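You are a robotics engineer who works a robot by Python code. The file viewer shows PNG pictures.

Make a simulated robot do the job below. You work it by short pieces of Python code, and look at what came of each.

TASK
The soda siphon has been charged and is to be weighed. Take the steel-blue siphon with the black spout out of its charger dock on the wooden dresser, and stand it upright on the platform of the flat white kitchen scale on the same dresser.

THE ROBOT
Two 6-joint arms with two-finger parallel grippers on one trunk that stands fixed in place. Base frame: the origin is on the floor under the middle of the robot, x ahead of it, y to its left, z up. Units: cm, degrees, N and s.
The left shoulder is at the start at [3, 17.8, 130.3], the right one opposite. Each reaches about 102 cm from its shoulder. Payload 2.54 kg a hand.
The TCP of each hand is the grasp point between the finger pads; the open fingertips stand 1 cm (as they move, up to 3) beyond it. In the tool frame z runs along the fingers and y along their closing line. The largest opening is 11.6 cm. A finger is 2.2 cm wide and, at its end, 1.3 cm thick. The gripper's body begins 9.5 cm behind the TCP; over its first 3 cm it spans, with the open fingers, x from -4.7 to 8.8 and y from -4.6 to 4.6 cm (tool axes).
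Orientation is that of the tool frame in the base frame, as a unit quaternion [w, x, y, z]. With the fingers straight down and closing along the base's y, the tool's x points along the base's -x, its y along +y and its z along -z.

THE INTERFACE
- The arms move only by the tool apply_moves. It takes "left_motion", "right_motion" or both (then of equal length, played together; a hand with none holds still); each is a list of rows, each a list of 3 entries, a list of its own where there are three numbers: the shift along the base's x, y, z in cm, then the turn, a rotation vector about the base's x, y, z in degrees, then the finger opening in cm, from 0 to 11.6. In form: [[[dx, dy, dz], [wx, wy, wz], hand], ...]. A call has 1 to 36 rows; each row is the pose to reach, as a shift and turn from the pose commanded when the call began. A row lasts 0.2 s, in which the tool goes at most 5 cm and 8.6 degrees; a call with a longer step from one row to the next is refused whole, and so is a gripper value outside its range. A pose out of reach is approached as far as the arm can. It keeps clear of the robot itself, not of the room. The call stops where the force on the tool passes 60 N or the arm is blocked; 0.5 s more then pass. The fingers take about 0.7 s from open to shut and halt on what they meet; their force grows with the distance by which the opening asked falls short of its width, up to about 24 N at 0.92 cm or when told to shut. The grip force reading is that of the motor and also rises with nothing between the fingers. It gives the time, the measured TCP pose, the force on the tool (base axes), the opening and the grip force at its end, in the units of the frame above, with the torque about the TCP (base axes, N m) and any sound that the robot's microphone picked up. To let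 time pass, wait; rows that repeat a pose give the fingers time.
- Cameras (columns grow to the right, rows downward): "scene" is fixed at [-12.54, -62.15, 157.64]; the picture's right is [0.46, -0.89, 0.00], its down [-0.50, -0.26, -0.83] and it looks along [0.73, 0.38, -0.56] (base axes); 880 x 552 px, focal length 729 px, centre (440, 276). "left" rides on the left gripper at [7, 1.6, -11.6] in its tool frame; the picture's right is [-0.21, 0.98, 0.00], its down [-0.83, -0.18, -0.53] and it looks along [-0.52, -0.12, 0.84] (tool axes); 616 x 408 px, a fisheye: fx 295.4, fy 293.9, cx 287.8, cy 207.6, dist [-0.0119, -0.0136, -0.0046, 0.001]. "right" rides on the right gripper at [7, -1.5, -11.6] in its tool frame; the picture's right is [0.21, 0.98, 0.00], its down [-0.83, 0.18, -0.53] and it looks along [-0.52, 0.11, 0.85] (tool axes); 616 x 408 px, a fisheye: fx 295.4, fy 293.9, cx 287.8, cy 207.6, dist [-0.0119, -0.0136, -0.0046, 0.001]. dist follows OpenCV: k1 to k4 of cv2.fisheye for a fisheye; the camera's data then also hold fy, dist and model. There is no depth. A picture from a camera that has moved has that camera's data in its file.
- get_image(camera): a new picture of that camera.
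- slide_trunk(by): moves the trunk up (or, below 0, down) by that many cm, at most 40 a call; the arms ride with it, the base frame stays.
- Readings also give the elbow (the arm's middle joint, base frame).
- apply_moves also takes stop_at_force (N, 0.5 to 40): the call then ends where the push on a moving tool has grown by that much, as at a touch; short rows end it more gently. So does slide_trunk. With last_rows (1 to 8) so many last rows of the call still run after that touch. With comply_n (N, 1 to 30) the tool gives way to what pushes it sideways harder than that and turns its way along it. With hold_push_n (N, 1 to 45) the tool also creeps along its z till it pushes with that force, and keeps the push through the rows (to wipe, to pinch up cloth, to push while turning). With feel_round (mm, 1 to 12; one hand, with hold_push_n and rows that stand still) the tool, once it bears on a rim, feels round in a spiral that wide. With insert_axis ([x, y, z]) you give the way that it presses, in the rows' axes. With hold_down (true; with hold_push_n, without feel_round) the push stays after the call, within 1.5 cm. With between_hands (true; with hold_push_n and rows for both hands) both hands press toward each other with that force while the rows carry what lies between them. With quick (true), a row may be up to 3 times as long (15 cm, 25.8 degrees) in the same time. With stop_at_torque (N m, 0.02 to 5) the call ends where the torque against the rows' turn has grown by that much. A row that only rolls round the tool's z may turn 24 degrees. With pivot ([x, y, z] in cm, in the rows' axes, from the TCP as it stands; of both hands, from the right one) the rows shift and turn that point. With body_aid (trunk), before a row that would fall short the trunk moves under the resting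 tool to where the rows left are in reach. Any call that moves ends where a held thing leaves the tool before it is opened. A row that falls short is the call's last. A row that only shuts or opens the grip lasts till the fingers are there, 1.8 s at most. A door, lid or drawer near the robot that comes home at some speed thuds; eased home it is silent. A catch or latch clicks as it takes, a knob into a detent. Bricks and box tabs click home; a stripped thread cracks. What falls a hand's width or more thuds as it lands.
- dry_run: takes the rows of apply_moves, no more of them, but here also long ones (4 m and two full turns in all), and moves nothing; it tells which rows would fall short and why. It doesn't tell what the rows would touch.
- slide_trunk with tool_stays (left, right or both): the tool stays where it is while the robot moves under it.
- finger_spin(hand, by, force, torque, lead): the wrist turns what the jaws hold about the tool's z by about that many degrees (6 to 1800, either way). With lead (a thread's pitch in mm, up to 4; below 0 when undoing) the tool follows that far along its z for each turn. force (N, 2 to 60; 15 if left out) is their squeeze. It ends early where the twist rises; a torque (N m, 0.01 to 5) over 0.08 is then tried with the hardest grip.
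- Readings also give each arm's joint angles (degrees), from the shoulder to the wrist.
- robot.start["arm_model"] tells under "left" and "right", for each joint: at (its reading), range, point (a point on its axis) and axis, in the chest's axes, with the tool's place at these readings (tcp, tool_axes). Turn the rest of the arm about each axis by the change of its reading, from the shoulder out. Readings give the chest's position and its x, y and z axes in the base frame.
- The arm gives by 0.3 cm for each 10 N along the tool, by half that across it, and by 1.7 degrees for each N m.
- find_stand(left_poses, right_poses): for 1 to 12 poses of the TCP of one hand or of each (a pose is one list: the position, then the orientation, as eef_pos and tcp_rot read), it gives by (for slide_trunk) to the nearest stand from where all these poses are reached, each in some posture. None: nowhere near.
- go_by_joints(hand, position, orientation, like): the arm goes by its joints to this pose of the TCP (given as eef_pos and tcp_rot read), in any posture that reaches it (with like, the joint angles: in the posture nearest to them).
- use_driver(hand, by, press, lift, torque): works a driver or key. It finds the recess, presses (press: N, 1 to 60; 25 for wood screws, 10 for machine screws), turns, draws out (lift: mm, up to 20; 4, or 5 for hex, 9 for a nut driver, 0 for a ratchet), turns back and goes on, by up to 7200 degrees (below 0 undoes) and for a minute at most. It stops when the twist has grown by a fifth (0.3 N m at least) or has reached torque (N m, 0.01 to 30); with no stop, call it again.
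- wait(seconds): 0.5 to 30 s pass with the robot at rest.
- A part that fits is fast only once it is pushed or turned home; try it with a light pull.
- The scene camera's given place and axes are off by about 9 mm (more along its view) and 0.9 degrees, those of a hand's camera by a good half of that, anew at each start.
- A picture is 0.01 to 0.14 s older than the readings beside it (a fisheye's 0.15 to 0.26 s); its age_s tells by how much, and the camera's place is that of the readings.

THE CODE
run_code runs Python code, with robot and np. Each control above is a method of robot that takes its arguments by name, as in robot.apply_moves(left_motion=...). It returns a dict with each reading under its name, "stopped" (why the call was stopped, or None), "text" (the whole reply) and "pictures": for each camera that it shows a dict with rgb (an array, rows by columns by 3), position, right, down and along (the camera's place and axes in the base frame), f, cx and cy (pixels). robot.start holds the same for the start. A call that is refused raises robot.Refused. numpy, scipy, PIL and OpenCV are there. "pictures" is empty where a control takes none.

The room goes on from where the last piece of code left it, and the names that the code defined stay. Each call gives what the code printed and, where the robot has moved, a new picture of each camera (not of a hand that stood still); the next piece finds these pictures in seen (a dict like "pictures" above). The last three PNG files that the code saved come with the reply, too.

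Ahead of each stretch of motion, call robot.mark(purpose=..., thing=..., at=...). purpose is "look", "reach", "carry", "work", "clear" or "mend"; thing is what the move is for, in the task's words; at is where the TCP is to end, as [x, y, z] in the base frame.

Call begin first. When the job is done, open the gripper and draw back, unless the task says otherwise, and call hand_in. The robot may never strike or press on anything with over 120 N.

Request:
begin()

```text
The code runs in /workdir/runs/start0.
t: 0.0
left_eef_pos: [49.91, -0.56, 123.78]
left_tcp_rot: [-0.001, 0.0, 1.0, 0.001]
left_force: [-0.4, -0.4, 0.2]
left_ft_torque: [0.01, -0.04, 0.01]
left_grip_width: 11.63
left_finger_force: 0.0
left_joint angles: [-21.4, 18.5, 0.0, 118.1, 0.0, 89.9, 21.4]
left_elbow: [13.4, 13.66, 163.74]
right_eef_pos: [38.12, -44.14, 128.56]
right_tcp_rot: [-0.002, 0.0, 1.0, 0.0]
right_force: [0.6, -0.3, 0.3]
right_ft_torque: [0.06, 0.0, -0.01]
right_grip_width: 11.61
right_finger_force: 0.1
right_joint angles: [37.0, 5.4, 0.0, 111.9, 0.0, 89.9, -37.0]
right_elbow: [5.77, -19.49, 165.41]
trunk travel left (down, up): [-35.1, 18.9]
chest position: [0.3, -0.09, 130.14]
chest axes: [[1.0, 0.0, -0.0023], [0.0, 1.0, 0.0011], [0.0023, -0.0011, 1.0]]
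at 0 s; pictures: scene, right, left
```

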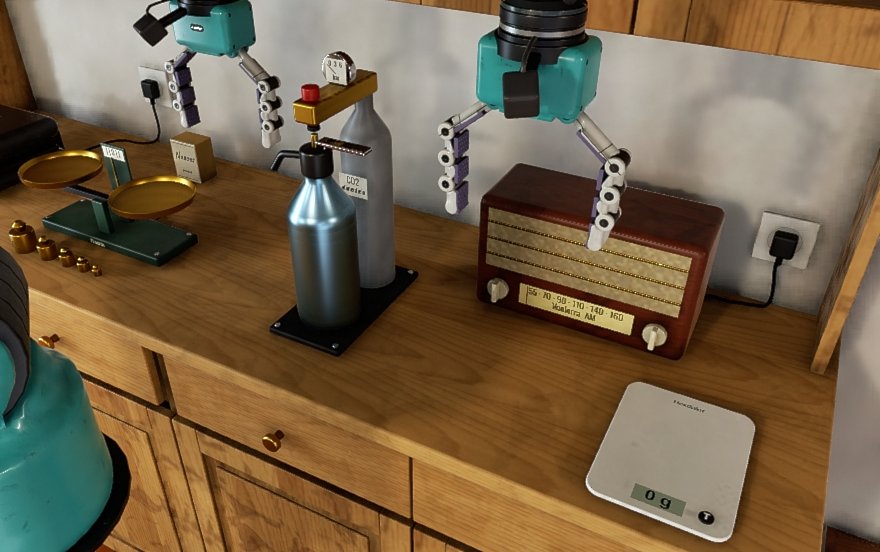

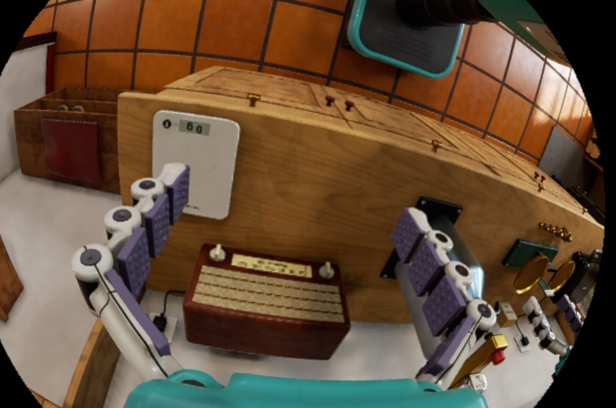

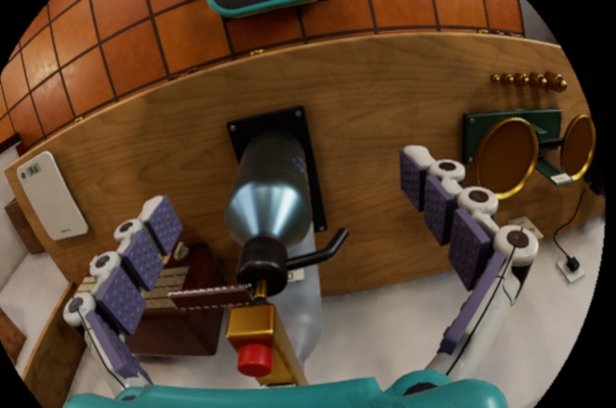

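```python
import cv2, json
from PIL import Image
S=robot.start
print(S.keys())
P0=S['pictures']
for k,v in P0.items():
    print(k,{a:(b if a!='rgb' else b.shape) for a,b in v.items()})
print(json.dumps(S['arm_model'],default=str))
def crop(p,box,sc,name):
    im=Image.fromarray(np.asarray(p['rgb']).astype(np.uint8)).crop(box)
    im=im.resize((int(im.width*sc),int(im.height*sc)),Image.BICUBIC); im.save(name)
crop(P0['scene'],(250,40,430,220),5,'a.png')
crop(P0['scene'],(250,190,430,370),5,'b.png')
crop(P0['left'],(150,90,370,400),3.5,'c.png')
```

```text
dict_keys(['stopped', 'text', 't', 'left_eef_pos', 'left_tcp_rot', 'left_force', 'left_ft_torque', 'left_grip_width', 'left_finger_force', 'left_joint angles', 'left_elbow', 'right_eef_pos', 'right_tcp_rot', 'right_force', 'right_ft_torque', 'right_grip_width', 'right_finger_force', 'right_joint angles', 'right_elbow', 'trunk travel left (down, up)', 'chest position', 'chest axes', 'pictures', 'arm_model'])
scene {'position': array([-12.54, -62.15, 157.64]), 'right': array([ 0.4634, -0.8861,  0.    ]), 'down': array([-0.4963, -0.2595, -0.8285]), 'along': array([ 0.7342,  0.3839, -0.56  ]), 'f': 728.6, 'cx': 440.0, 'cy': 276.0, 'age_s': 0.032, 'rgb': (552, 880, 3)}
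right {'position': array([ 31.17, -45.77, 140.08]), 'right': array([-2.143e-01,  9.768e-01, -7.000e-04]), 'down': array([0.8261, 0.1817, 0.5334]), 'along': array([ 0.5211,  0.1137, -0.8459]), 'f': 295.4, 'cx': 287.8, 'cy': 207.6, 'fy': 293.9, 'dist': array([-0.0119, -0.0136, -0.0046,  0.001 ]), 'model': 'fisheye', 'age_s': 0.229, 'rgb': (408, 616, 3)}
left {'position': array([ 43.03,   0.92, 135.42]), 'right': array([ 2.132e-01,  9.770e-01, -2.000e-04]), 'down': array([ 0.8267, -0.1803,  0.5331]), 'along': array([ 0.5208, -0.1139, -0.8461]), 'f': 295.4, 'cx': 287.8, 'cy': 207.6, 'fy': 293.9, 'dist': array([-0.0119, -0.0136, -0.0046,  0.001 ]), 'model': 'fisheye', 'age_s': 0.184, 'rgb': (408, 616, 3)}
{"left": {"at": [-21.37, 18.55, 0.0, 118.06, -0.02, 89.92, 21.36], "range": [[-129.0, 129.0], [-52.0, 84.0], [0.0, 0.0], [28.0, 167.0], [-164.0, 164.0], [-115.0, 115.0], [-172.0, 172.0]], "point": [[2.74, 17.94, -16.26], [2.7, 17.96, 0.12], [5.82, 16.74, 10.18], [13.1, 13.9, 33.67], [39.96, 3.39, 18.39], [49.27, -0.26, 18.41], [49.29, -0.27, 11.91]], "axis": [[-0.0023, 0.0011, 1.0], [0.0, 0.0, 0.0], [0.0, 0.0, 0.0], [0.0, 0.0, 0.0], [-0.9313, 0.3644, -0.0025], [0.3644, 0.9313, 0.0002], [-0.0037, 0.0012, 1.0]], "slides": [false, false, false, false, false, false, false], "tcp": [49.36, -0.29, -6.09], "tool_axes": [[-1.0, 0.0001, -0.0037], [0.0001, 1.0, -0.0012], [0.0037, -0.0012, -1.0]]}, "right": {"at": [36.96, 5.44, 0.0, 111.95, 0.03, 89.93, -36.96], "range": [[-129.0, 129.0], [-52.0, 84.0], [0.0, 0.0], [28.0, 167.0], [-164.0, 164.0], [-115.0, 115.0], [-172.0, 172.0]], "point": [[2.74, -17.69, -16.22], [2.7, -17.67, 0.16], [3.48, -18.26, 10.72], [5.3, -19.64, 35.37], [29.52, -37.86, 23.24], [37.51, -43.87, 23.27], [37.53, -43.88, 16.77]], "axis": [[0.0023, -0.0011, -1.0], [0.0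, 0.0, 0.0], [0.0, 0.0, 0.0], [0.0, 0.0, 0.0], [0.799, -0.6013, 0.0025], [0.6013, 0.799, 0.0011], [0.0036, -0.0013, -1.0]], "slides": [false, false, false, false, false, false, false], "tcp": [37.6, -43.91, -1.23], "tool_axes": [[-1.0, 0.0, -0.0036], [0.0, 1.0, -0.0013], [0.0036, -0.0013, -1.0]]}}
at 0 s; pictures: a.png, b.png, c.png
```

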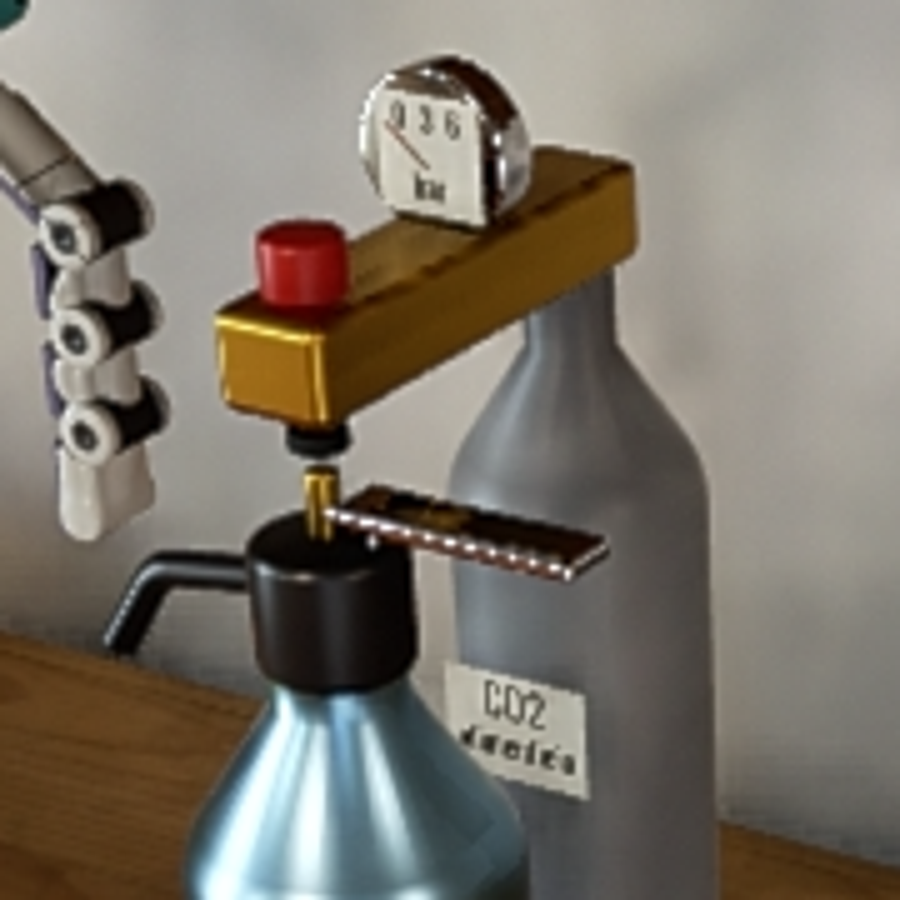

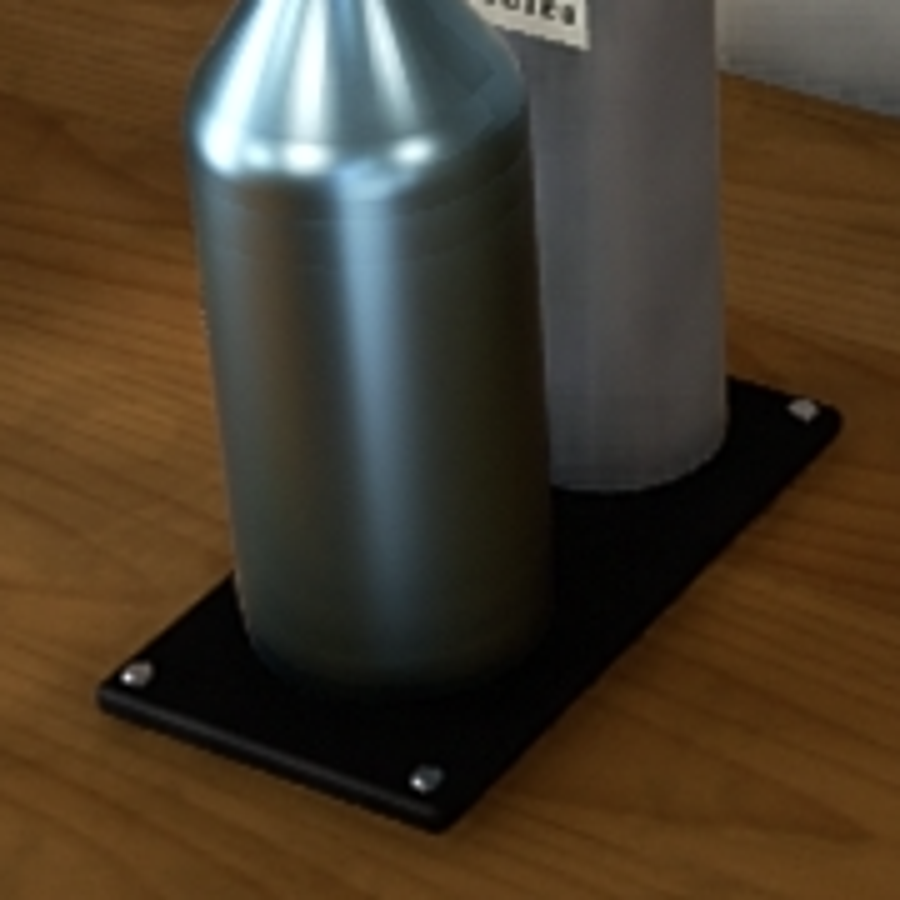

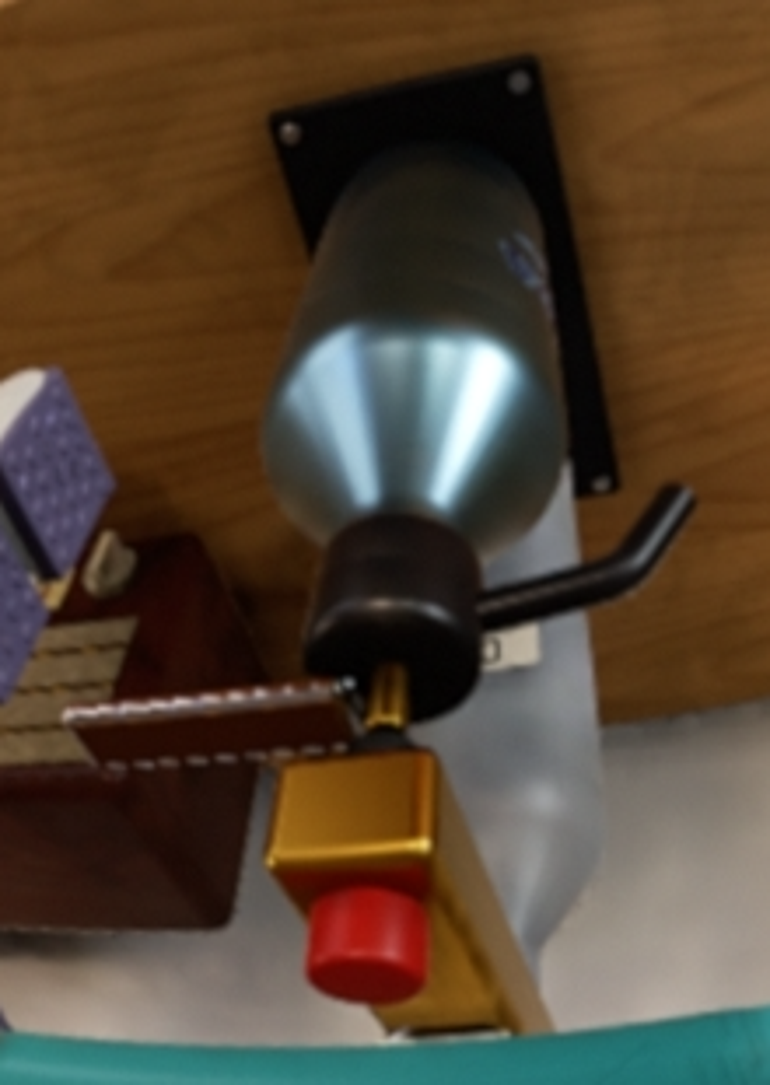

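```python
crop(P0['right'],(370,180,550,400),4.5,'a.png')
crop(P0['right'],(110,80,360,300),4,'b.png')
crop(P0['scene'],(560,330,860,552),3.5,'c.png')
```

```text
at 0 s; pictures: a.png, b.png, c.png
```

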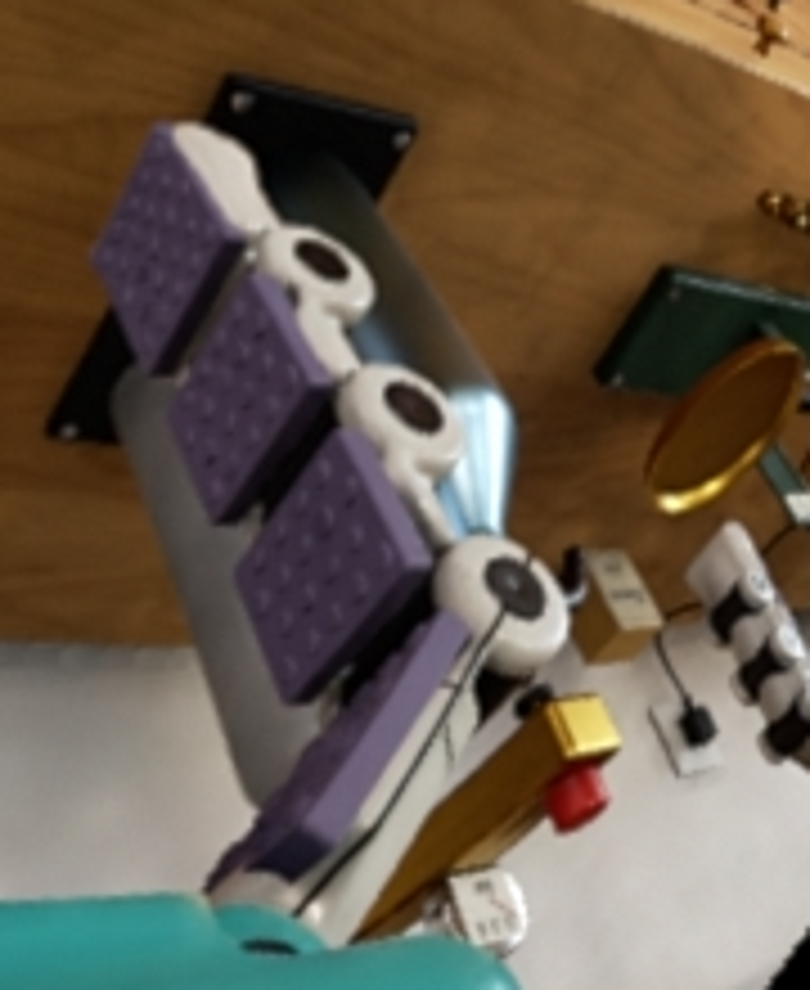

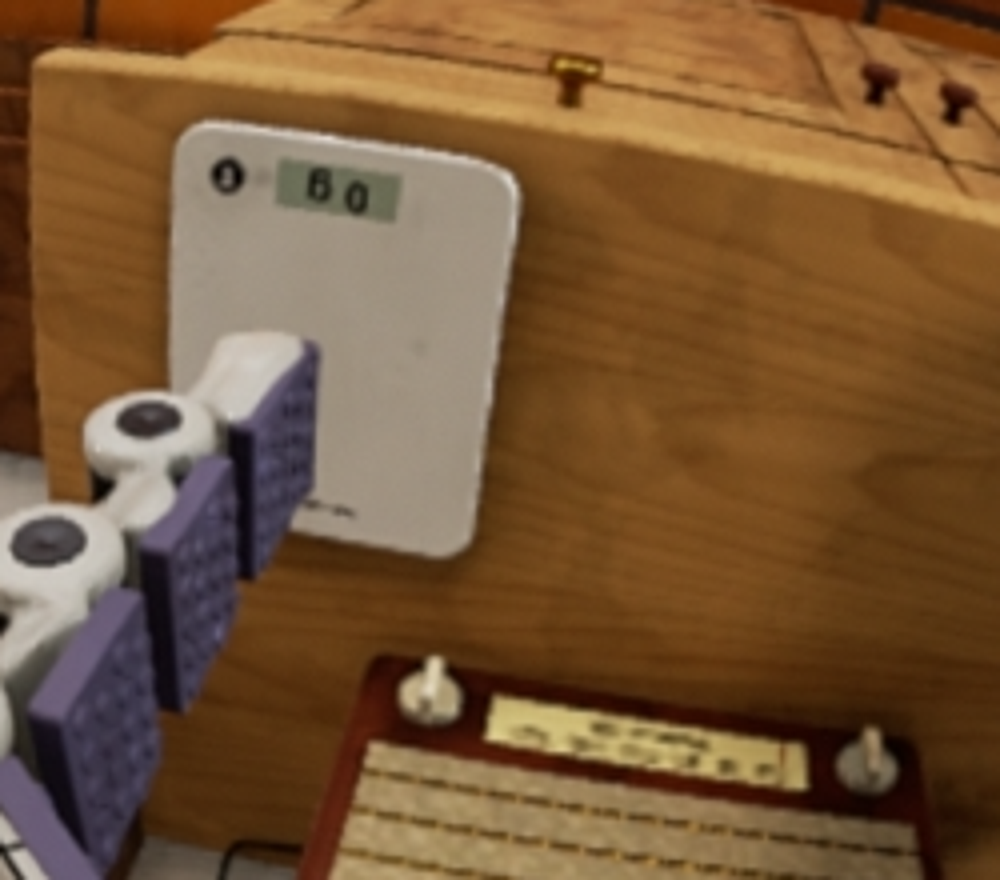

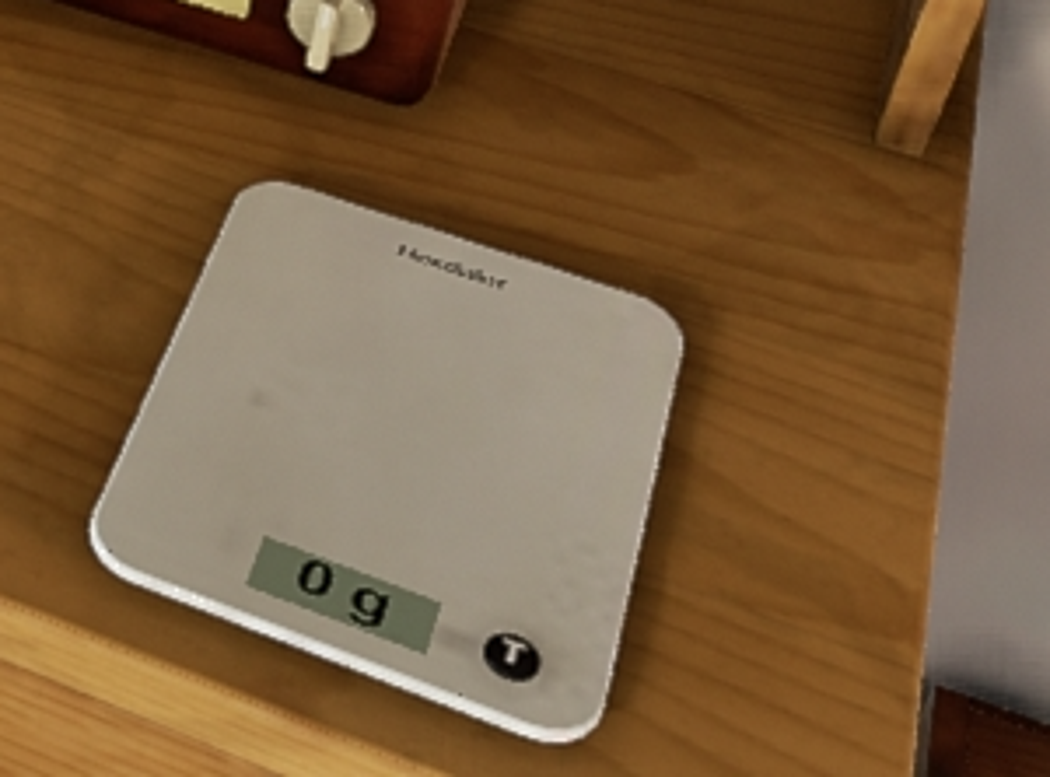

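```python
from scipy.spatial.transform import Rotation as Rot
from scipy.optimize import least_squares
def ray(p,uv):
    u,v=uv
    if p.get('model')=='fisheye':
        K=np.array([[p['f'],0,p['cx']],[0,p['fy'],p['cy']],[0,0,1.]])
        xd=(u-p['cx'])/p['f']; yd=(v-p['cy'])/p['fy']; td=np.hypot(xd,yd); k=p['dist']; t=td
        for _ in range(30):
            t=td/(1+k[0]*t**2+k[1]*t**4+k[2]*t**6+k[3]*t**8)
        d=np.array([np.sin(t)*xd/max(td,1e-9),np.sin(t)*yd/max(td,1e-9),np.cos(t)])
    else:
        d=np.array([(u-p['cx'])/p['f'],(v-p['cy'])/p['f'],1.])
    w=d[0]*np.array(p['right'])+d[1]*np.array(p['down'])+d[2]*np.array(p['along'])
    return np.array(p['position'],float),w/np.linalg.norm(w)
def proj(p,X):
    X=np.asarray(X,float)-np.array(p['position'])
    x=X@np.array(p['right']);y=X@np.array(p['down']);z=X@np.array(p['along'])
    if p.get('model')=='fisheye':
        r=np.hypot(x,y);t=np.arctan2(r,z);k=p['dist'];td=t*(1+k[0]*t**2+k[1]*t**4+k[2]*t**6+k[3]*t**8)
        return np.stack([p['cx']+p['f']*td*x/r,p['cy']+p['fy']*td*y/r],-1)
    return np.stack([p['cx']+p['f']*x/z,p['cy']+p['f']*y/z],-1)
def tri(obs):
    A=np.zeros((3,3));b=np.zeros(3)
    for p,uv in obs:
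        o,d=ray(p,uv);M=np.eye(3)-np.outer(d,d);A+=M;b+=M@o
    X=np.linalg.solve(A,b)
    return X,[round(float(np.linalg.norm(np.cross(X-ray(p,uv)[0],ray(p,uv)[1]))),2) for p,uv in obs]
def onz(p,uv,z):
    o,d=ray(p,uv);return o+d*(z-o[2])/d[2]
def cc(x0,y0,s): return lambda u,v:(x0+u/s,y0+v/s)
sa=cc(250,40,5);sb=cc(250,190,5);lc=cc(150,90,3.5);ra=cc(370,180,4.5);rb=cc(110,80,4);sc_=cc(560,330,3.5)
pts={
'scrFL':{'scene':sb(137,674),'left':lc(519,81),'right':ra(402,139)},
'scrFR':{'scene':sb(426,778),'left':lc(290,132),'right':ra(242,100)},
'scrBR':{'scene':sb(803,408),'right':ra(68,431)},
'redtop':{'scene':sa(302,237),'left':lc(367,975),'right':ra(583,815)},
'headTL':{'scene':sa(220,316),'left':lc(428,850),'right':ra(620,745)},
'headTR':{'scene':sa(322,337),'left':lc(272,860),'right':ra(570,758)},
'headBR':{'scene':sa(326,424),'left':lc(283,765),'right':ra(548,703)},
'spouttip':{'scene':sa(118,648),'left':lc(683,492)},
'levTipF':{'scene':sa(570,577),'left':lc(66,716)},
'levTipB':{'scene':sa(607,545),'left':lc(105,768)},
'stemBase':{'scene':sa(321,540),'left':lc(390,668)},
'T':{'scene':sc_(512,657),'right':rb(227,175)},
'dispFL':{'scene':sc_(246,585),'right':rb(403,175)},
'dispFR':{'scene':sc_(428,654),'right':rb(279,157)},
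'dispBL':{'scene':sc_(265,536),'right':rb(396,223)},
'dispBR':{'scene':sc_(442,603),'right':rb(275,206)},
'spot':{'scene':sc_(258,399),'right':rb(419,346)},
}
for n,o in pts.items():
    X,e=tri([(P0[c],uv) for c,uv in o.items()]);print(n,X.round(2),e)
```

```text
scrFL [54.38  0.35 89.24] [0.52, 0.24, 0.38]
scrFR [ 54.29 -10.45  89.41] [0.61, 0.27, 0.41]
scrBR [80.72 -7.56 85.57] [0.09, 0.09]
redtop [ 60.77  -5.25 125.73] [0.52, 0.49, 0.06]
headTL [ 59.14  -3.64 123.88] [0.52, 0.48, 0.04]
headTR [ 59.14  -6.84 123.92] [0.55, 0.4, 0.15]
headBR [ 59.01  -6.86 121.54] [0.5, 0.39, 0.12]
spouttip [ 60.98   2.94 111.94] [0.36, 0.36]
levTipF [ 59.65 -13.7  118.54] [0.59, 0.59]
levTipB [ 61.7  -13.52 118.62] [0.62, 0.62]
stemBase [ 60.49  -5.16 117.35] [0.5, 0.5]
T [ 49.06 -64.72  88.59] [0.55, 0.55]
dispFL [ 47.98 -56.19  88.31] [0.42, 0.42]
dispFR [ 47.9  -62.23  88.5 ] [0.47, 0.47]
dispBL [ 50.37 -56.22  88.29] [0.46, 0.46]
dispBR [ 50.38 -62.23  88.34] [0.53, 0.53]
spot [ 56.47 -54.37  88.31] [0.51, 0.51]
at 0 s; pictures: none, as the robot has not moved
```

```python
def cropim(p,box,sc,g=1.0):
    a=np.asarray(p['rgb']).astype(float)/255
    im=Image.fromarray((a**g*255).astype(np.uint8)).crop(box)
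    return im.resize((int(im.width*sc),int(im.height*sc)),Image.BICUBIC)
def side(ims,name):
    W=sum(i.width for i in ims);H=max(i.height for i in ims);o=Image.new('RGB',(W,H));x=0
    for i in ims:o.paste(i,(x,0));x+=i.width
    o.save(name)
def darkc(p,uv,r):
    a=np.asarray(p['rgb']).astype(float).mean(2)
    u,v=uv
    for _ in range(5):
        yy,xx=np.mgrid[0:a.shape[0],0:a.shape[1]]
        m=((xx+.5-u)**2+(yy+.5-v)**2)<=r*r
        lo=a[m].min();hi=np.percentile(a[m],90);w=np.clip((lo+hi)/2+ (hi-lo)*.15-a,0,(hi-lo)*.3)*m
        u=((xx+.5)*w).sum()/w.sum();v=((yy+.5)*w).sum()/w.sum()
    return round(u,2),round(v,2)
cropim(P0['scene'],(420,100,650,260),5).save('a.png')
cropim(P0['scene'],(150,40,300,160),7).save('b.png')
side([cropim(P0['scene'],(260,250,430,365),4,0.45),cropim(P0['left'],(215,95,340,240),4,0.45)],'c.png')
```

```text
at 0 s; pictures: a.png, b.png, c.png
```

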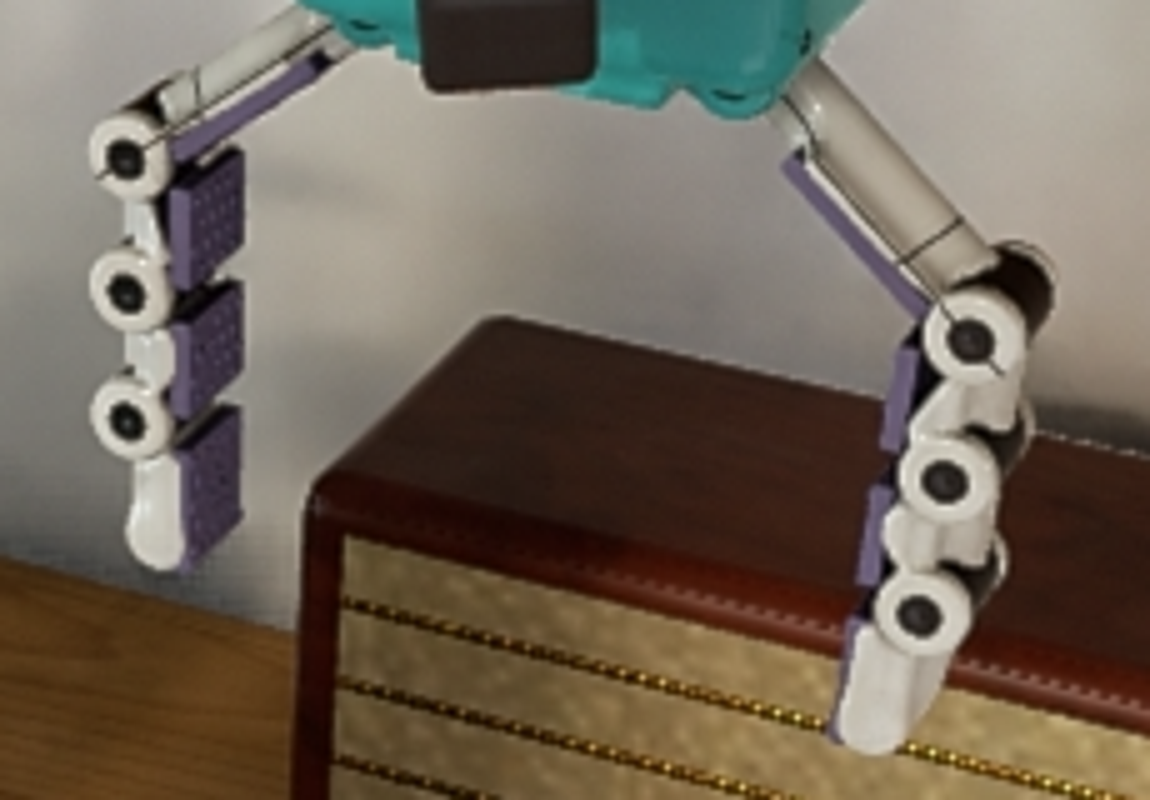

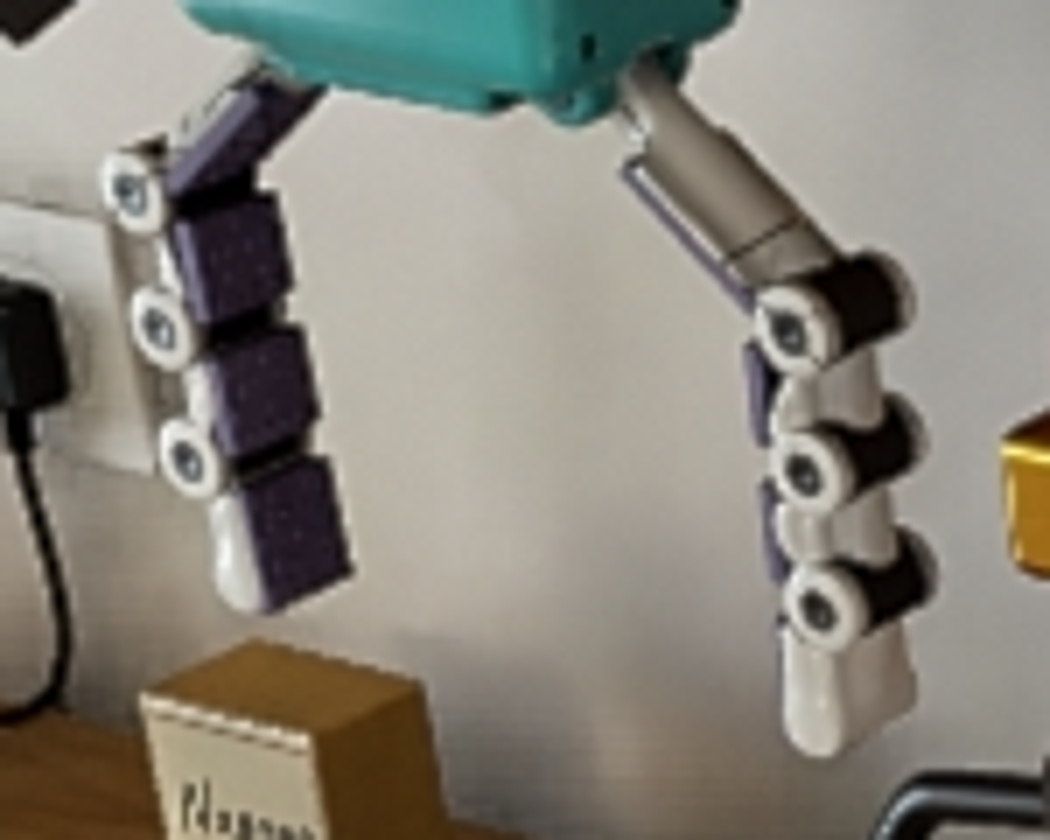

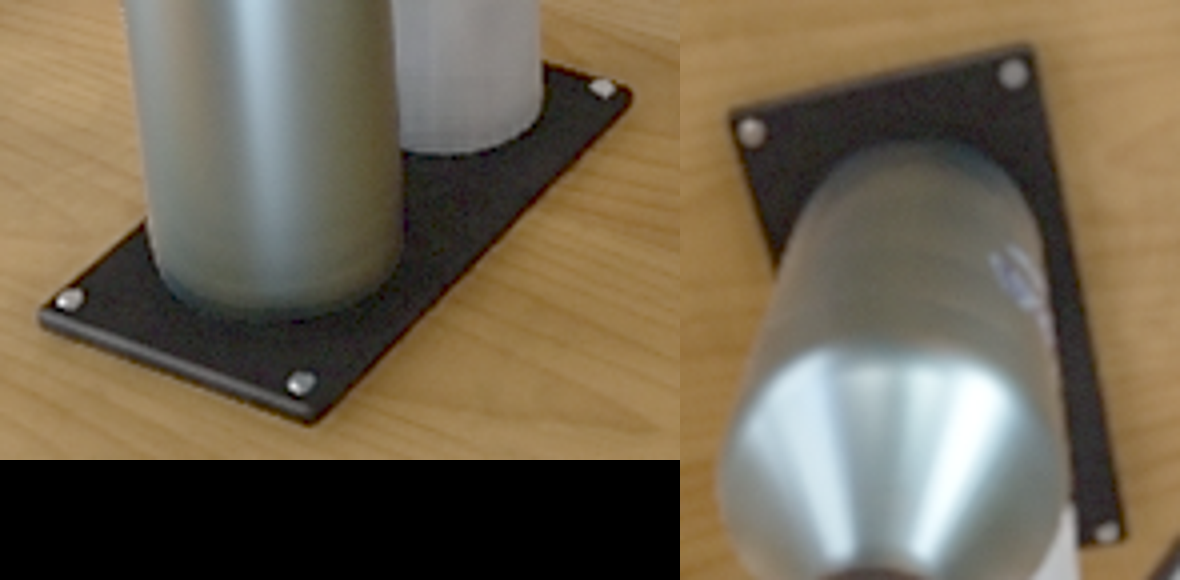

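```python
def RQ(q): return Rot.from_quat([q[1],q[2],q[3],q[0]])
def QW(R): q=R.as_quat(); return [float(q[3]),float(q[0]),float(q[1]),float(q[2])]
s1=cc(420,100,5);s2=cc(150,40,7)
# knuckles: (hand, sign y, index 0=prox..2=distal)
kn_scene={('right',1,0):s1(124,159),('right',1,1):s1(125,294),('right',1,2):s1(126,422),
('right',-1,0):s1(970,341),('right',-1,1):s1(944,481),('right',-1,2):s1(919,615),
('left',1,0):s2(128,194),('left',1,1):s2(157,330),('left',1,2):s2(184,461),
('left',-1,0):s2(786,331),('left',-1,1):s2(802,473),('left',-1,2):s2(818,610)}
kn_hand={}
for k,uv,r in [(('right',-1,0),(91,257),12),(('right',-1,1),(122,215),9),(('right',-1,2),(147,185),7),
 (('right',1,0),(484,310),8),(('right',1,1),(462,270),7),(('right',1,2),(441.5,238),6),
 (('left',-1,0),(76,304),8),(('left',-1,1),(102,261),7),(('left',-1,2),(126,227),6),
 (('left',1,0),(518,239),12),(('left',1,1),(479,197),9),(('left',1,2),(448,167),7)]:
    kn_hand[k]=darkc(P0[k[0]],uv,r);print(k,uv,kn_hand[k])
pts['scrBL']={'left':lc(601,484)}
cropim(P0['left'],(0,130,200,330),5).save('a.png')
cropim(P0['left'],(390,20,616,290),4).save('b.png')
cropim(P0['scene'],(0,120,240,370),4.4).save('c.png')
```

```text
('right', -1, 0) (91, 257) (np.float64(90.68), np.float64(257.77))
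('right', -1, 1) (122, 215) (np.float64(121.97), np.float64(215.69))
('right', -1, 2) (147, 185) (np.float64(147.0), np.float64(185.05))
('right', 1, 0) (484, 310) (np.float64(484.61), np.float64(310.79))
('right', 1, 1) (462, 270) (np.float64(462.04), np.float64(270.44))
('right', 1, 2) (441.5, 238) (np.float64(441.76), np.float64(237.52))
('left', -1, 0) (76, 304) (np.float64(75.61), np.float64(305.21))
('left', -1, 1) (102, 261) (np.float64(101.92), np.float64(261.61))
('left', -1, 2) (126, 227) (np.float64(125.09), np.float64(227.05))
('left', 1, 0) (518, 239) (np.float64(518.03), np.float64(239.44))
('left', 1, 1) (479, 197) (np.float64(479.02), np.float64(196.53))
('left', 1, 2) (448, 167) (np.float64(447.87), np.float64(166.53))
at 0 s; pictures: a.png, b.png, c.png
```

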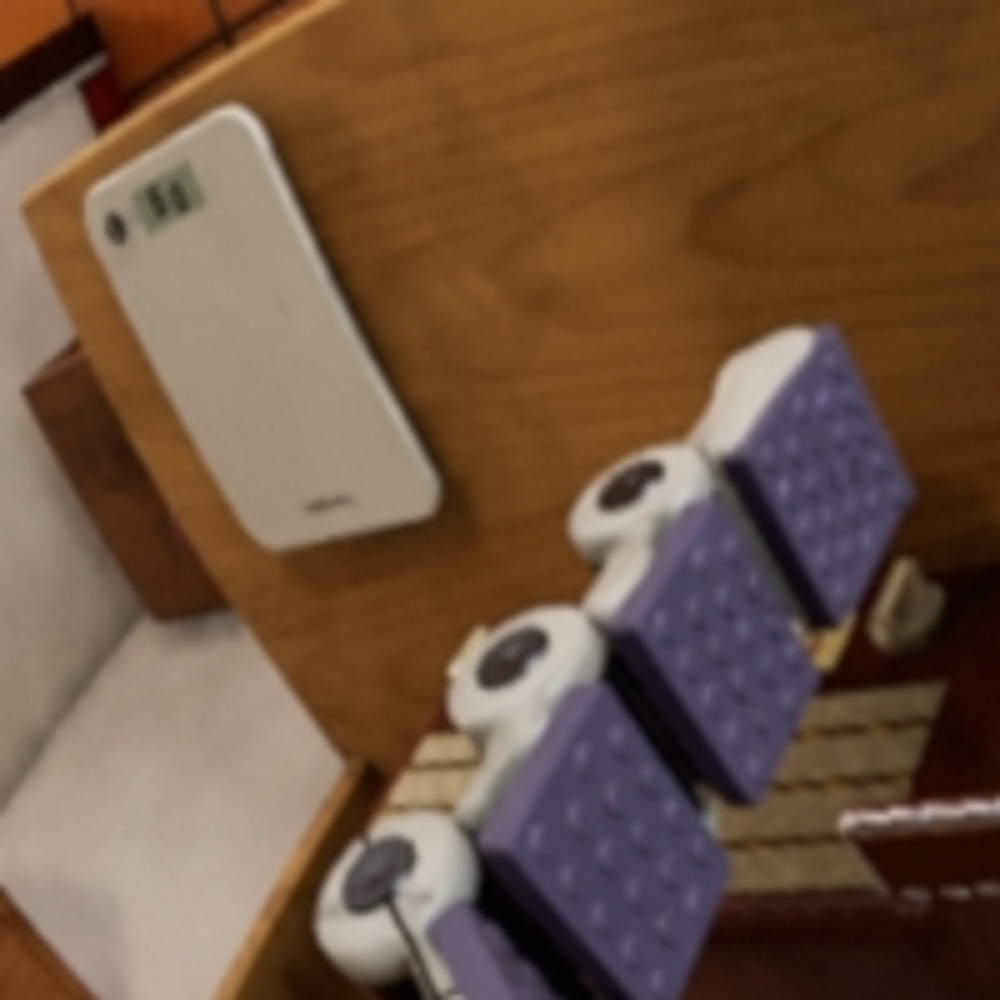

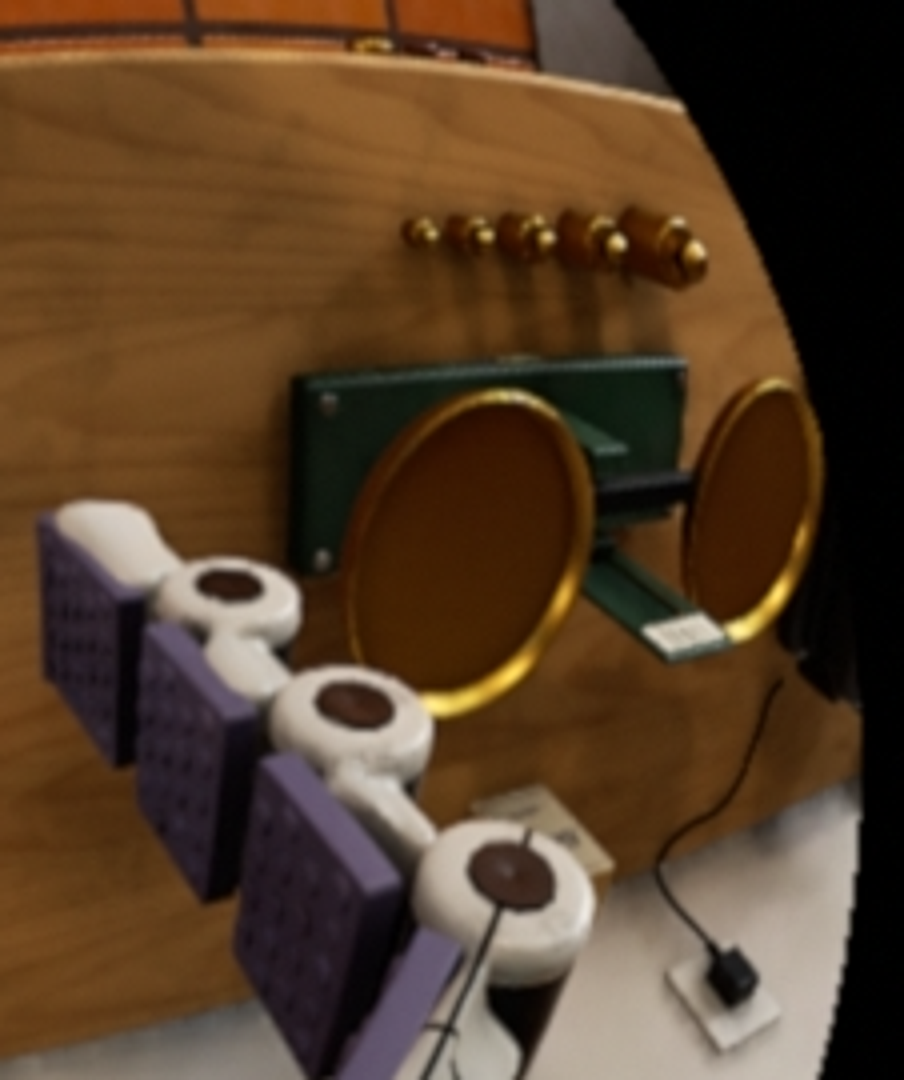

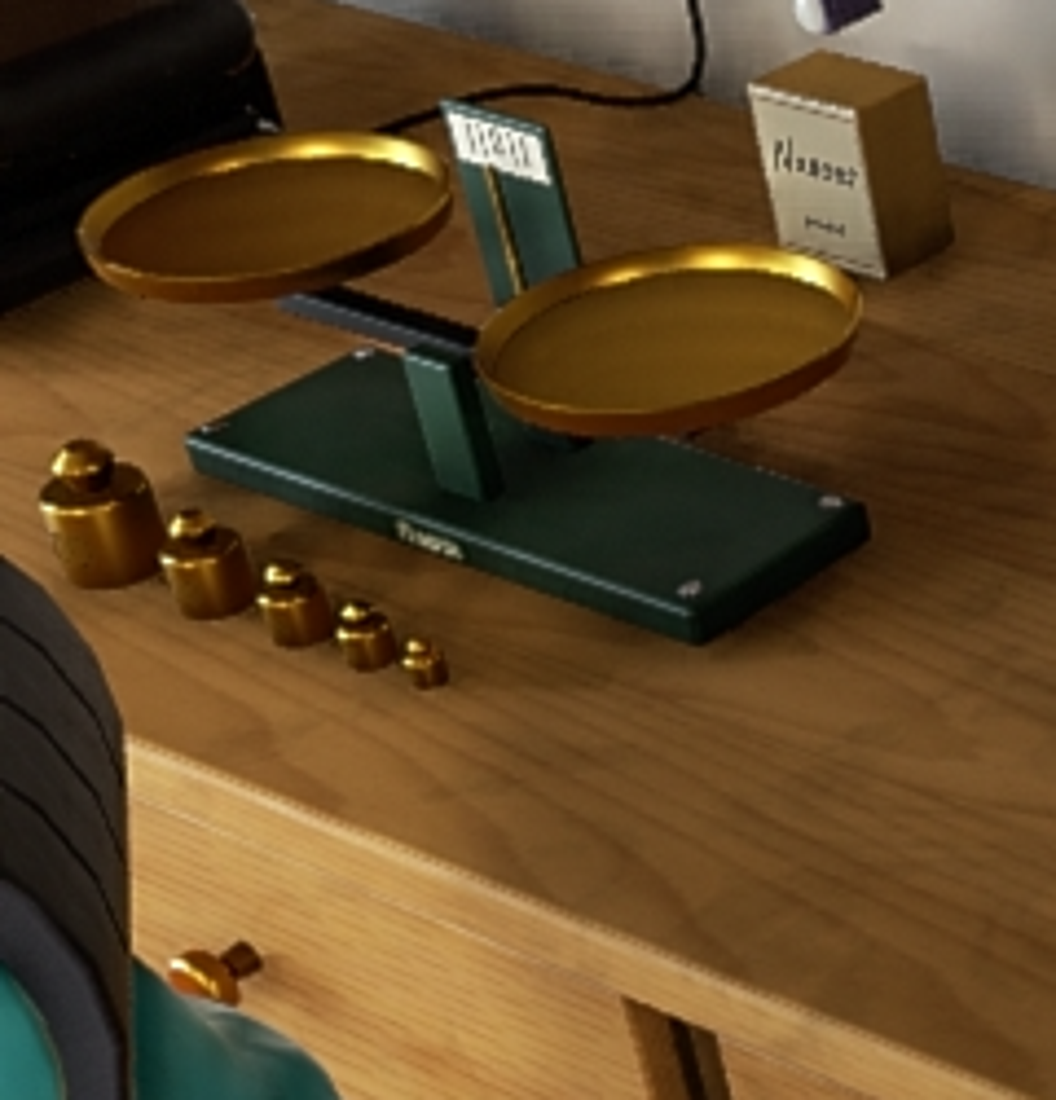

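```python
la=cc(0,130,5);lb=cc(390,20,4);s3=cc(0,120,4.4)
pts['T']['left']=la(117,229);pts['spot']['left']=la(283,309)
pts['dispFL']['left']=la(188,158);pts['dispBL']['left']=la(208,203);pts['dispFR']['left']=la(131,193);pts['dispBR']['left']=la(150,236)
pts['balFR']={'scene':s3(690,588),'left':lb(329,403),'right':ra(675,294)}
pts['balBR']={'scene':s3(831,501),'left':lb(322,558),'right':ra(618,380)}
pts['balFL']={'scene':s3(211,428),'left':lb(679,374)}
pts['balCard']={'scene':s3(499,146),'left':lb(684,634)}
pts['logo']={'scene':sc_(452,267),'left':la(329,503)}
views={c:dict(p=P0[c],cam=c,R=(RQ(S[c+'_tcp_rot']) if c!='scene' else Rot.identity())) for c in P0}
def adj(p,d):
    # d: shift (cam axes) and rotvec (cam axes, deg)
    M=np.array([p['right'],p['down'],p['along']]).T
    q=dict(p);q['position']=np.array(p['position'])+M@d[:3]
    M2=M@Rot.from_rotvec(np.radians(d[3:6])).as_matrix()
    q['right'],q['down'],q['along']=M2.T
    return q
cams=['scene','left','right']
def bundle(pts,views,verbose=True):
    names=list(pts)
    X0=[tri([(views[c]['p'],uv) for c,uv in pts[n].items()])[0] if len(pts[n])>1 else onz(views[list(pts[n])[0]]['p'],list(pts[n].values())[0],89) for n in names]
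    x0=np.concatenate([np.zeros(18),np.array([[1.3,6.9,-5.5],[1.3,6.9,-3.5],[1.3,6.9,-1.5]]).ravel(),np.ravel(X0)])
    def unpack(x):
        D={c:x[6*i:6*i+6] for i,c in enumerate(cams)};K=x[18:27].reshape(3,3);X=dict(zip(names,x[27:].reshape(-1,3)));return D,K,X
    def res(x,show=False):
        D,K,X=unpack(x);V={v:adj(views[v]['p'],D[views[v]['cam']]) for v in views};r=[]
        for c in cams:
            s=1 if c=='scene' else .6
            r+=list(D[c][:3]/(np.array([.5,.5,.8])*s))+list(D[c][3:]/(.55*s))
        for n in names:
            for v,uv in pts[n].items():
                e=proj(V[v],X[n])-uv;r+=list(e/.6)
                if show and np.linalg.norm(e)>1:print(n,v,e.round(1))
        for src,tab in (('scene',kn_scene),('hand',kn_hand)):
            for (h,sg,i),uv in tab.items():
                W=np.array(S[h+'_eef_pos'])+RQ(S[h+'_tcp_rot']).apply(K[i]*[1,sg,1])
                e=proj(V['scene' if src=='scene' else h],W)-uv;r+=list(e/.8)
                if show and np.linalg.norm(e)>1:print(src,h,sg,i,e.round(1))
        for g in (['scrFL','scrFR','scrBR','scrBL'],['T','dispFL','dispFR','dispBL','dispBR','spot','logo'],['balFR','balBR','balFL']):
            z=np.array([X[n][2] for n in g]);r+=list((z-z.mean())/.05)
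        return np.array(r)
    sol=least_squares(res,x0,loss='soft_l1',f_scale=2)
    D,K,X=unpack(sol.x)
    if verbose:
        res(sol.x,True);print('cost',sol.cost)
        for c in cams:print(c,D[c].round(2))
        print(K.round(2))
        for n in names:print(n,X[n].round(2))
    return D,K,X
D,K,X=bundle(pts,views)
```

```text
cost 18.48424943626648
scene [-0.15 -0.04 -1.33  0.31  0.59 -0.44]
left [ 0.43  0.21  0.78  0.09 -0.17  0.13]
right [-0.53 -0.32 -0.53 -0.1  -0.05  0.28]
[[ 0.8   7.16 -6.18]
 [ 0.8   7.11 -3.78]
 [ 0.81  7.06 -1.39]]
scrFL [54.92  0.34 89.06]
scrFR [ 54.89 -10.45  89.06]
scrBR [ 77.77 -10.49  89.06]
redtop [ 61.41  -5.01 125.72]
headTL [ 59.72  -3.41 123.9 ]
headTR [ 59.77  -6.6  123.85]
headBR [ 59.61  -6.63 121.49]
spouttip [ 61.46   2.95 112.1 ]
levTipF [ 60.51 -13.56 118.44]
levTipB [ 62.59 -13.41 118.52]
stemBase [ 61.19  -5.   117.34]
T [ 48.78 -65.55  89.44]
dispFL [ 47.55 -57.02  89.44]
dispFR [ 47.58 -63.05  89.44]
dispBL [ 49.92 -57.06  89.44]
dispBR [ 49.95 -63.04  89.43]
spot [ 56.04 -55.22  89.45]
scrBL [77.81  0.27 89.06]
balFR [60.48 30.96 89.92]
balBR [68.22 30.89 89.92]
balFL [60.23 58.5  89.92]
balCard [ 67.53  44.91 103.19]
logo [ 66.35 -60.03  89.44]
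at 0 s; pictures: none, as the robot has not moved
```

```python
V={c:adj(P0[c],D[c]) for c in P0}
def axdist(p,uv,c):
    o,d=ray(p,uv);h=d[:2];t=((np.array(c)-o[:2])@h)/(h@h);Q=o+t*d
    n=np.array([-h[1],h[0]])/np.linalg.norm(h)
    return round(float((Q[:2]-c)@n),2),round(float(Q[2]),2)
c0=np.array([61.35,-5.05])
for nm,uv in [('L top',sb(187,130)),('R top',sb(528,100)),('L mid',sb(210,360)),('R mid',sb(544,360)),('L bot',sb(236,590)),('R bot',sb(556,590)),('headL',sa(249,600)),('headR',sa(416,600)),('stem top',sa(320,470)),('nozzle bottom',sa(319,445)),('nozzle rim',sa(319,459)),('stem rim',sa(320,465))]:
    print(nm,axdist(V['scene'],uv,c0))
for nm,uv in [('a',lc(263,440)),('b',lc(568,430)),('c',lc(312,262)),('d',lc(545,240)),('hl',lc(305,640)),('hr',lc(481,640))]:
    print(nm,axdist(V['left'],uv,c0))
print('base front', [onz(V['scene'],sb(400,699),z).round(1) for z in (88.6,88.8,89)])
for uv in [(100,495),(228,205),(300,186),(640,293),(682,355),(607,690),(535,727),(130,567)]:
    print('scale',onz(V['scene'],sc_(*uv),89.44).round(1))
for nm,uv in [('radioFL',(477,298)),('radioFR',(679,360)),('edge',(160,343)),('edge',(410,447)),('side',(817,374)),('wall',(740,302)),('plateFR',(338,356.5))]:
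    print(nm,onz(V['scene'],uv,88).round(1))
print('edge right cam',[onz(V['right'],rb(*uv),88).round(1) for uv in [(40,60),(500,115),(900,200)]])
```

```text
L top (4.82, 107.15)
R top (-4.98, 107.32)
L mid (4.95, 99.32)
R mid (-5.0, 98.33)
L bot (4.99, 90.8)
R bot (-4.95, 89.64)
headL (2.26, 115.64)
headR (-2.3, 115.33)
stem top (0.02, 119.3)
nozzle bottom (-0.02, 120.01)
nozzle rim (0.02, 119.61)
stem rim (0.0, 119.44)
a (-4.62, 109.57)
b (5.01, 107.56)
c (-5.02, 96.96)
d (5.09, 91.99)
hl (-2.19, 116.81)
hr (2.23, 116.19)
base front [array([58.2, -7.2, 88.6]), array([58. , -7.3, 88.8]), array([57.8, -7.5, 89. ])]
scale [ 49.  -51.5  89.4]
scale [ 65.7 -51.4  89.4]
scale [ 68.2 -53.7  89.4]
scale [ 68.3 -66.7  89.4]
scale [ 65.7 -68.6  89.4]
scale [ 48.9 -68.5  89.4]
scale [ 46.4 -66.7  89.4]
scale [ 46.5 -53.4  89.4]
radioFL [ 77.5 -23.3  88. ]
radioFR [ 77.4 -56.6  88. ]
edge [44.  14.1 88. ]
edge [ 43.4 -29.6  88. ]
side [ 83.8 -75.2  88. ]
wall [ 97.3 -62.4  88. ]
plateFR [ 54.1 -11.4  88. ]
edge right cam [array([ 44.4, -77. ,  88. ]), array([ 44.4, -53.2,  88. ]), array([ 44.6, -34.4,  88. ])]
at 0 s; pictures: none, as the robot has not moved
```

```python
Rdown=Rot.from_quat([0,1,0,0])
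def Rt(yaw,pitch): return Rot.from_euler('z',yaw,degrees=True)*Rot.from_euler('y',-(90-pitch),degrees=True)*Rdown
def ik(p,R,dz,sy=-17.8):
    z=R.apply([0,0,1]);w=np.array(p)-24.5*z-np.array([3,sy,130.3+dz])
    a=np.arctan2(w[1],w[0]);r=np.hypot(w[0],w[1])-10;h=w[2];d=np.hypot(r,h);L1,L2=35.37,32.65
    q2=np.arctan2(r,h)-np.arccos((L1*L1+d*d-L2*L2)/(2*L1*d));e=L1*np.array([np.sin(q2),np.cos(q2)])
    q3=np.arctan2(r-e[0],h-e[1])%(2*np.pi)
    zl=Rot.from_euler('z',-a).apply(z)
    return np.degrees([a,q2,q3,q3-q2,np.arctan2(zl[1],-zl[2]),np.arccos(zl[0])]).round(0)
C=np.array([61.35,-5.05,101.5]);Tg=np.array([58,-60,102.2])
def hd(y): return np.array([np.cos(np.radians(y)),np.sin(np.radians(y)),0])
poses=[(C-12*hd(20)+[0,0,1],Rt(20,25)),(C,Rt(20,25)),(C+[-6,-4,1],Rt(20,25)),(np.array([55,-30,105]),Rt(0,25)),(Tg+[0,0,3],Rt(-20,25)),(Tg,Rt(-20,25)),(Tg-13*hd(-20)+[0,0,3],Rt(-20,25))]
print(robot.find_stand(right_poses=[list(map(float,p))+QW(R) for p,R in poses]))
for dz in (-15,-20,-25):
    print(dz,'left',ik(S['left_eef_pos'],Rdown,dz,17.8))
    for p,R in poses:print('  ',ik(p,R,dz))
```

```text
{'stopped': None, 'text': 'by: -20.0', 'by': -20.0, 'pictures': {}}
-15 left [-21.  13.  93.  80.   0.  90.]
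   [  2.  32. 184. 152.  33.  30.]
   [  8.  36. 168. 131.  24.  28.]
   [  2.  32. 175. 143.  33.  30.]
   [-22.  25. 168. 142.  39.  33.]
   [-45.  37. 148. 111.  43.  35.]
   [-45.  42. 153. 111.  43.  35.]
   [-54.  28. 161. 133.  50.  41.]
-20 left [-21.  13.  84.  71.   0.  90.]
   [  2.  14. 167. 152.  33.  30.]
   [  8.  26. 158. 132.  24.  28.]
   [  2.  18. 162. 143.  33.  30.]
   [-22.  13. 154. 141.  39.  33.]
   [-45.  30. 141. 110.  43.  35.]
   [-45.  35. 145. 111.  43.  35.]
   [-54.  18. 150. 132.  50.  41.]
-25 left [-21.  15.  74.  60.   0.  90.]
   [  2.  -1. 148. 150.  33.  30.]
   [  8.  16. 147. 130.  24.  28.]
   [  2.   7. 148. 141.  33.  30.]
   [-22.   2. 141. 138.  39.  33.]
   [-45.  24. 132. 108.  43.  35.]
   [-45.  28. 137. 110.  43.  35.]
   [-54.  10. 139. 129.  50.  41.]
at 0 s; pictures: scene
```

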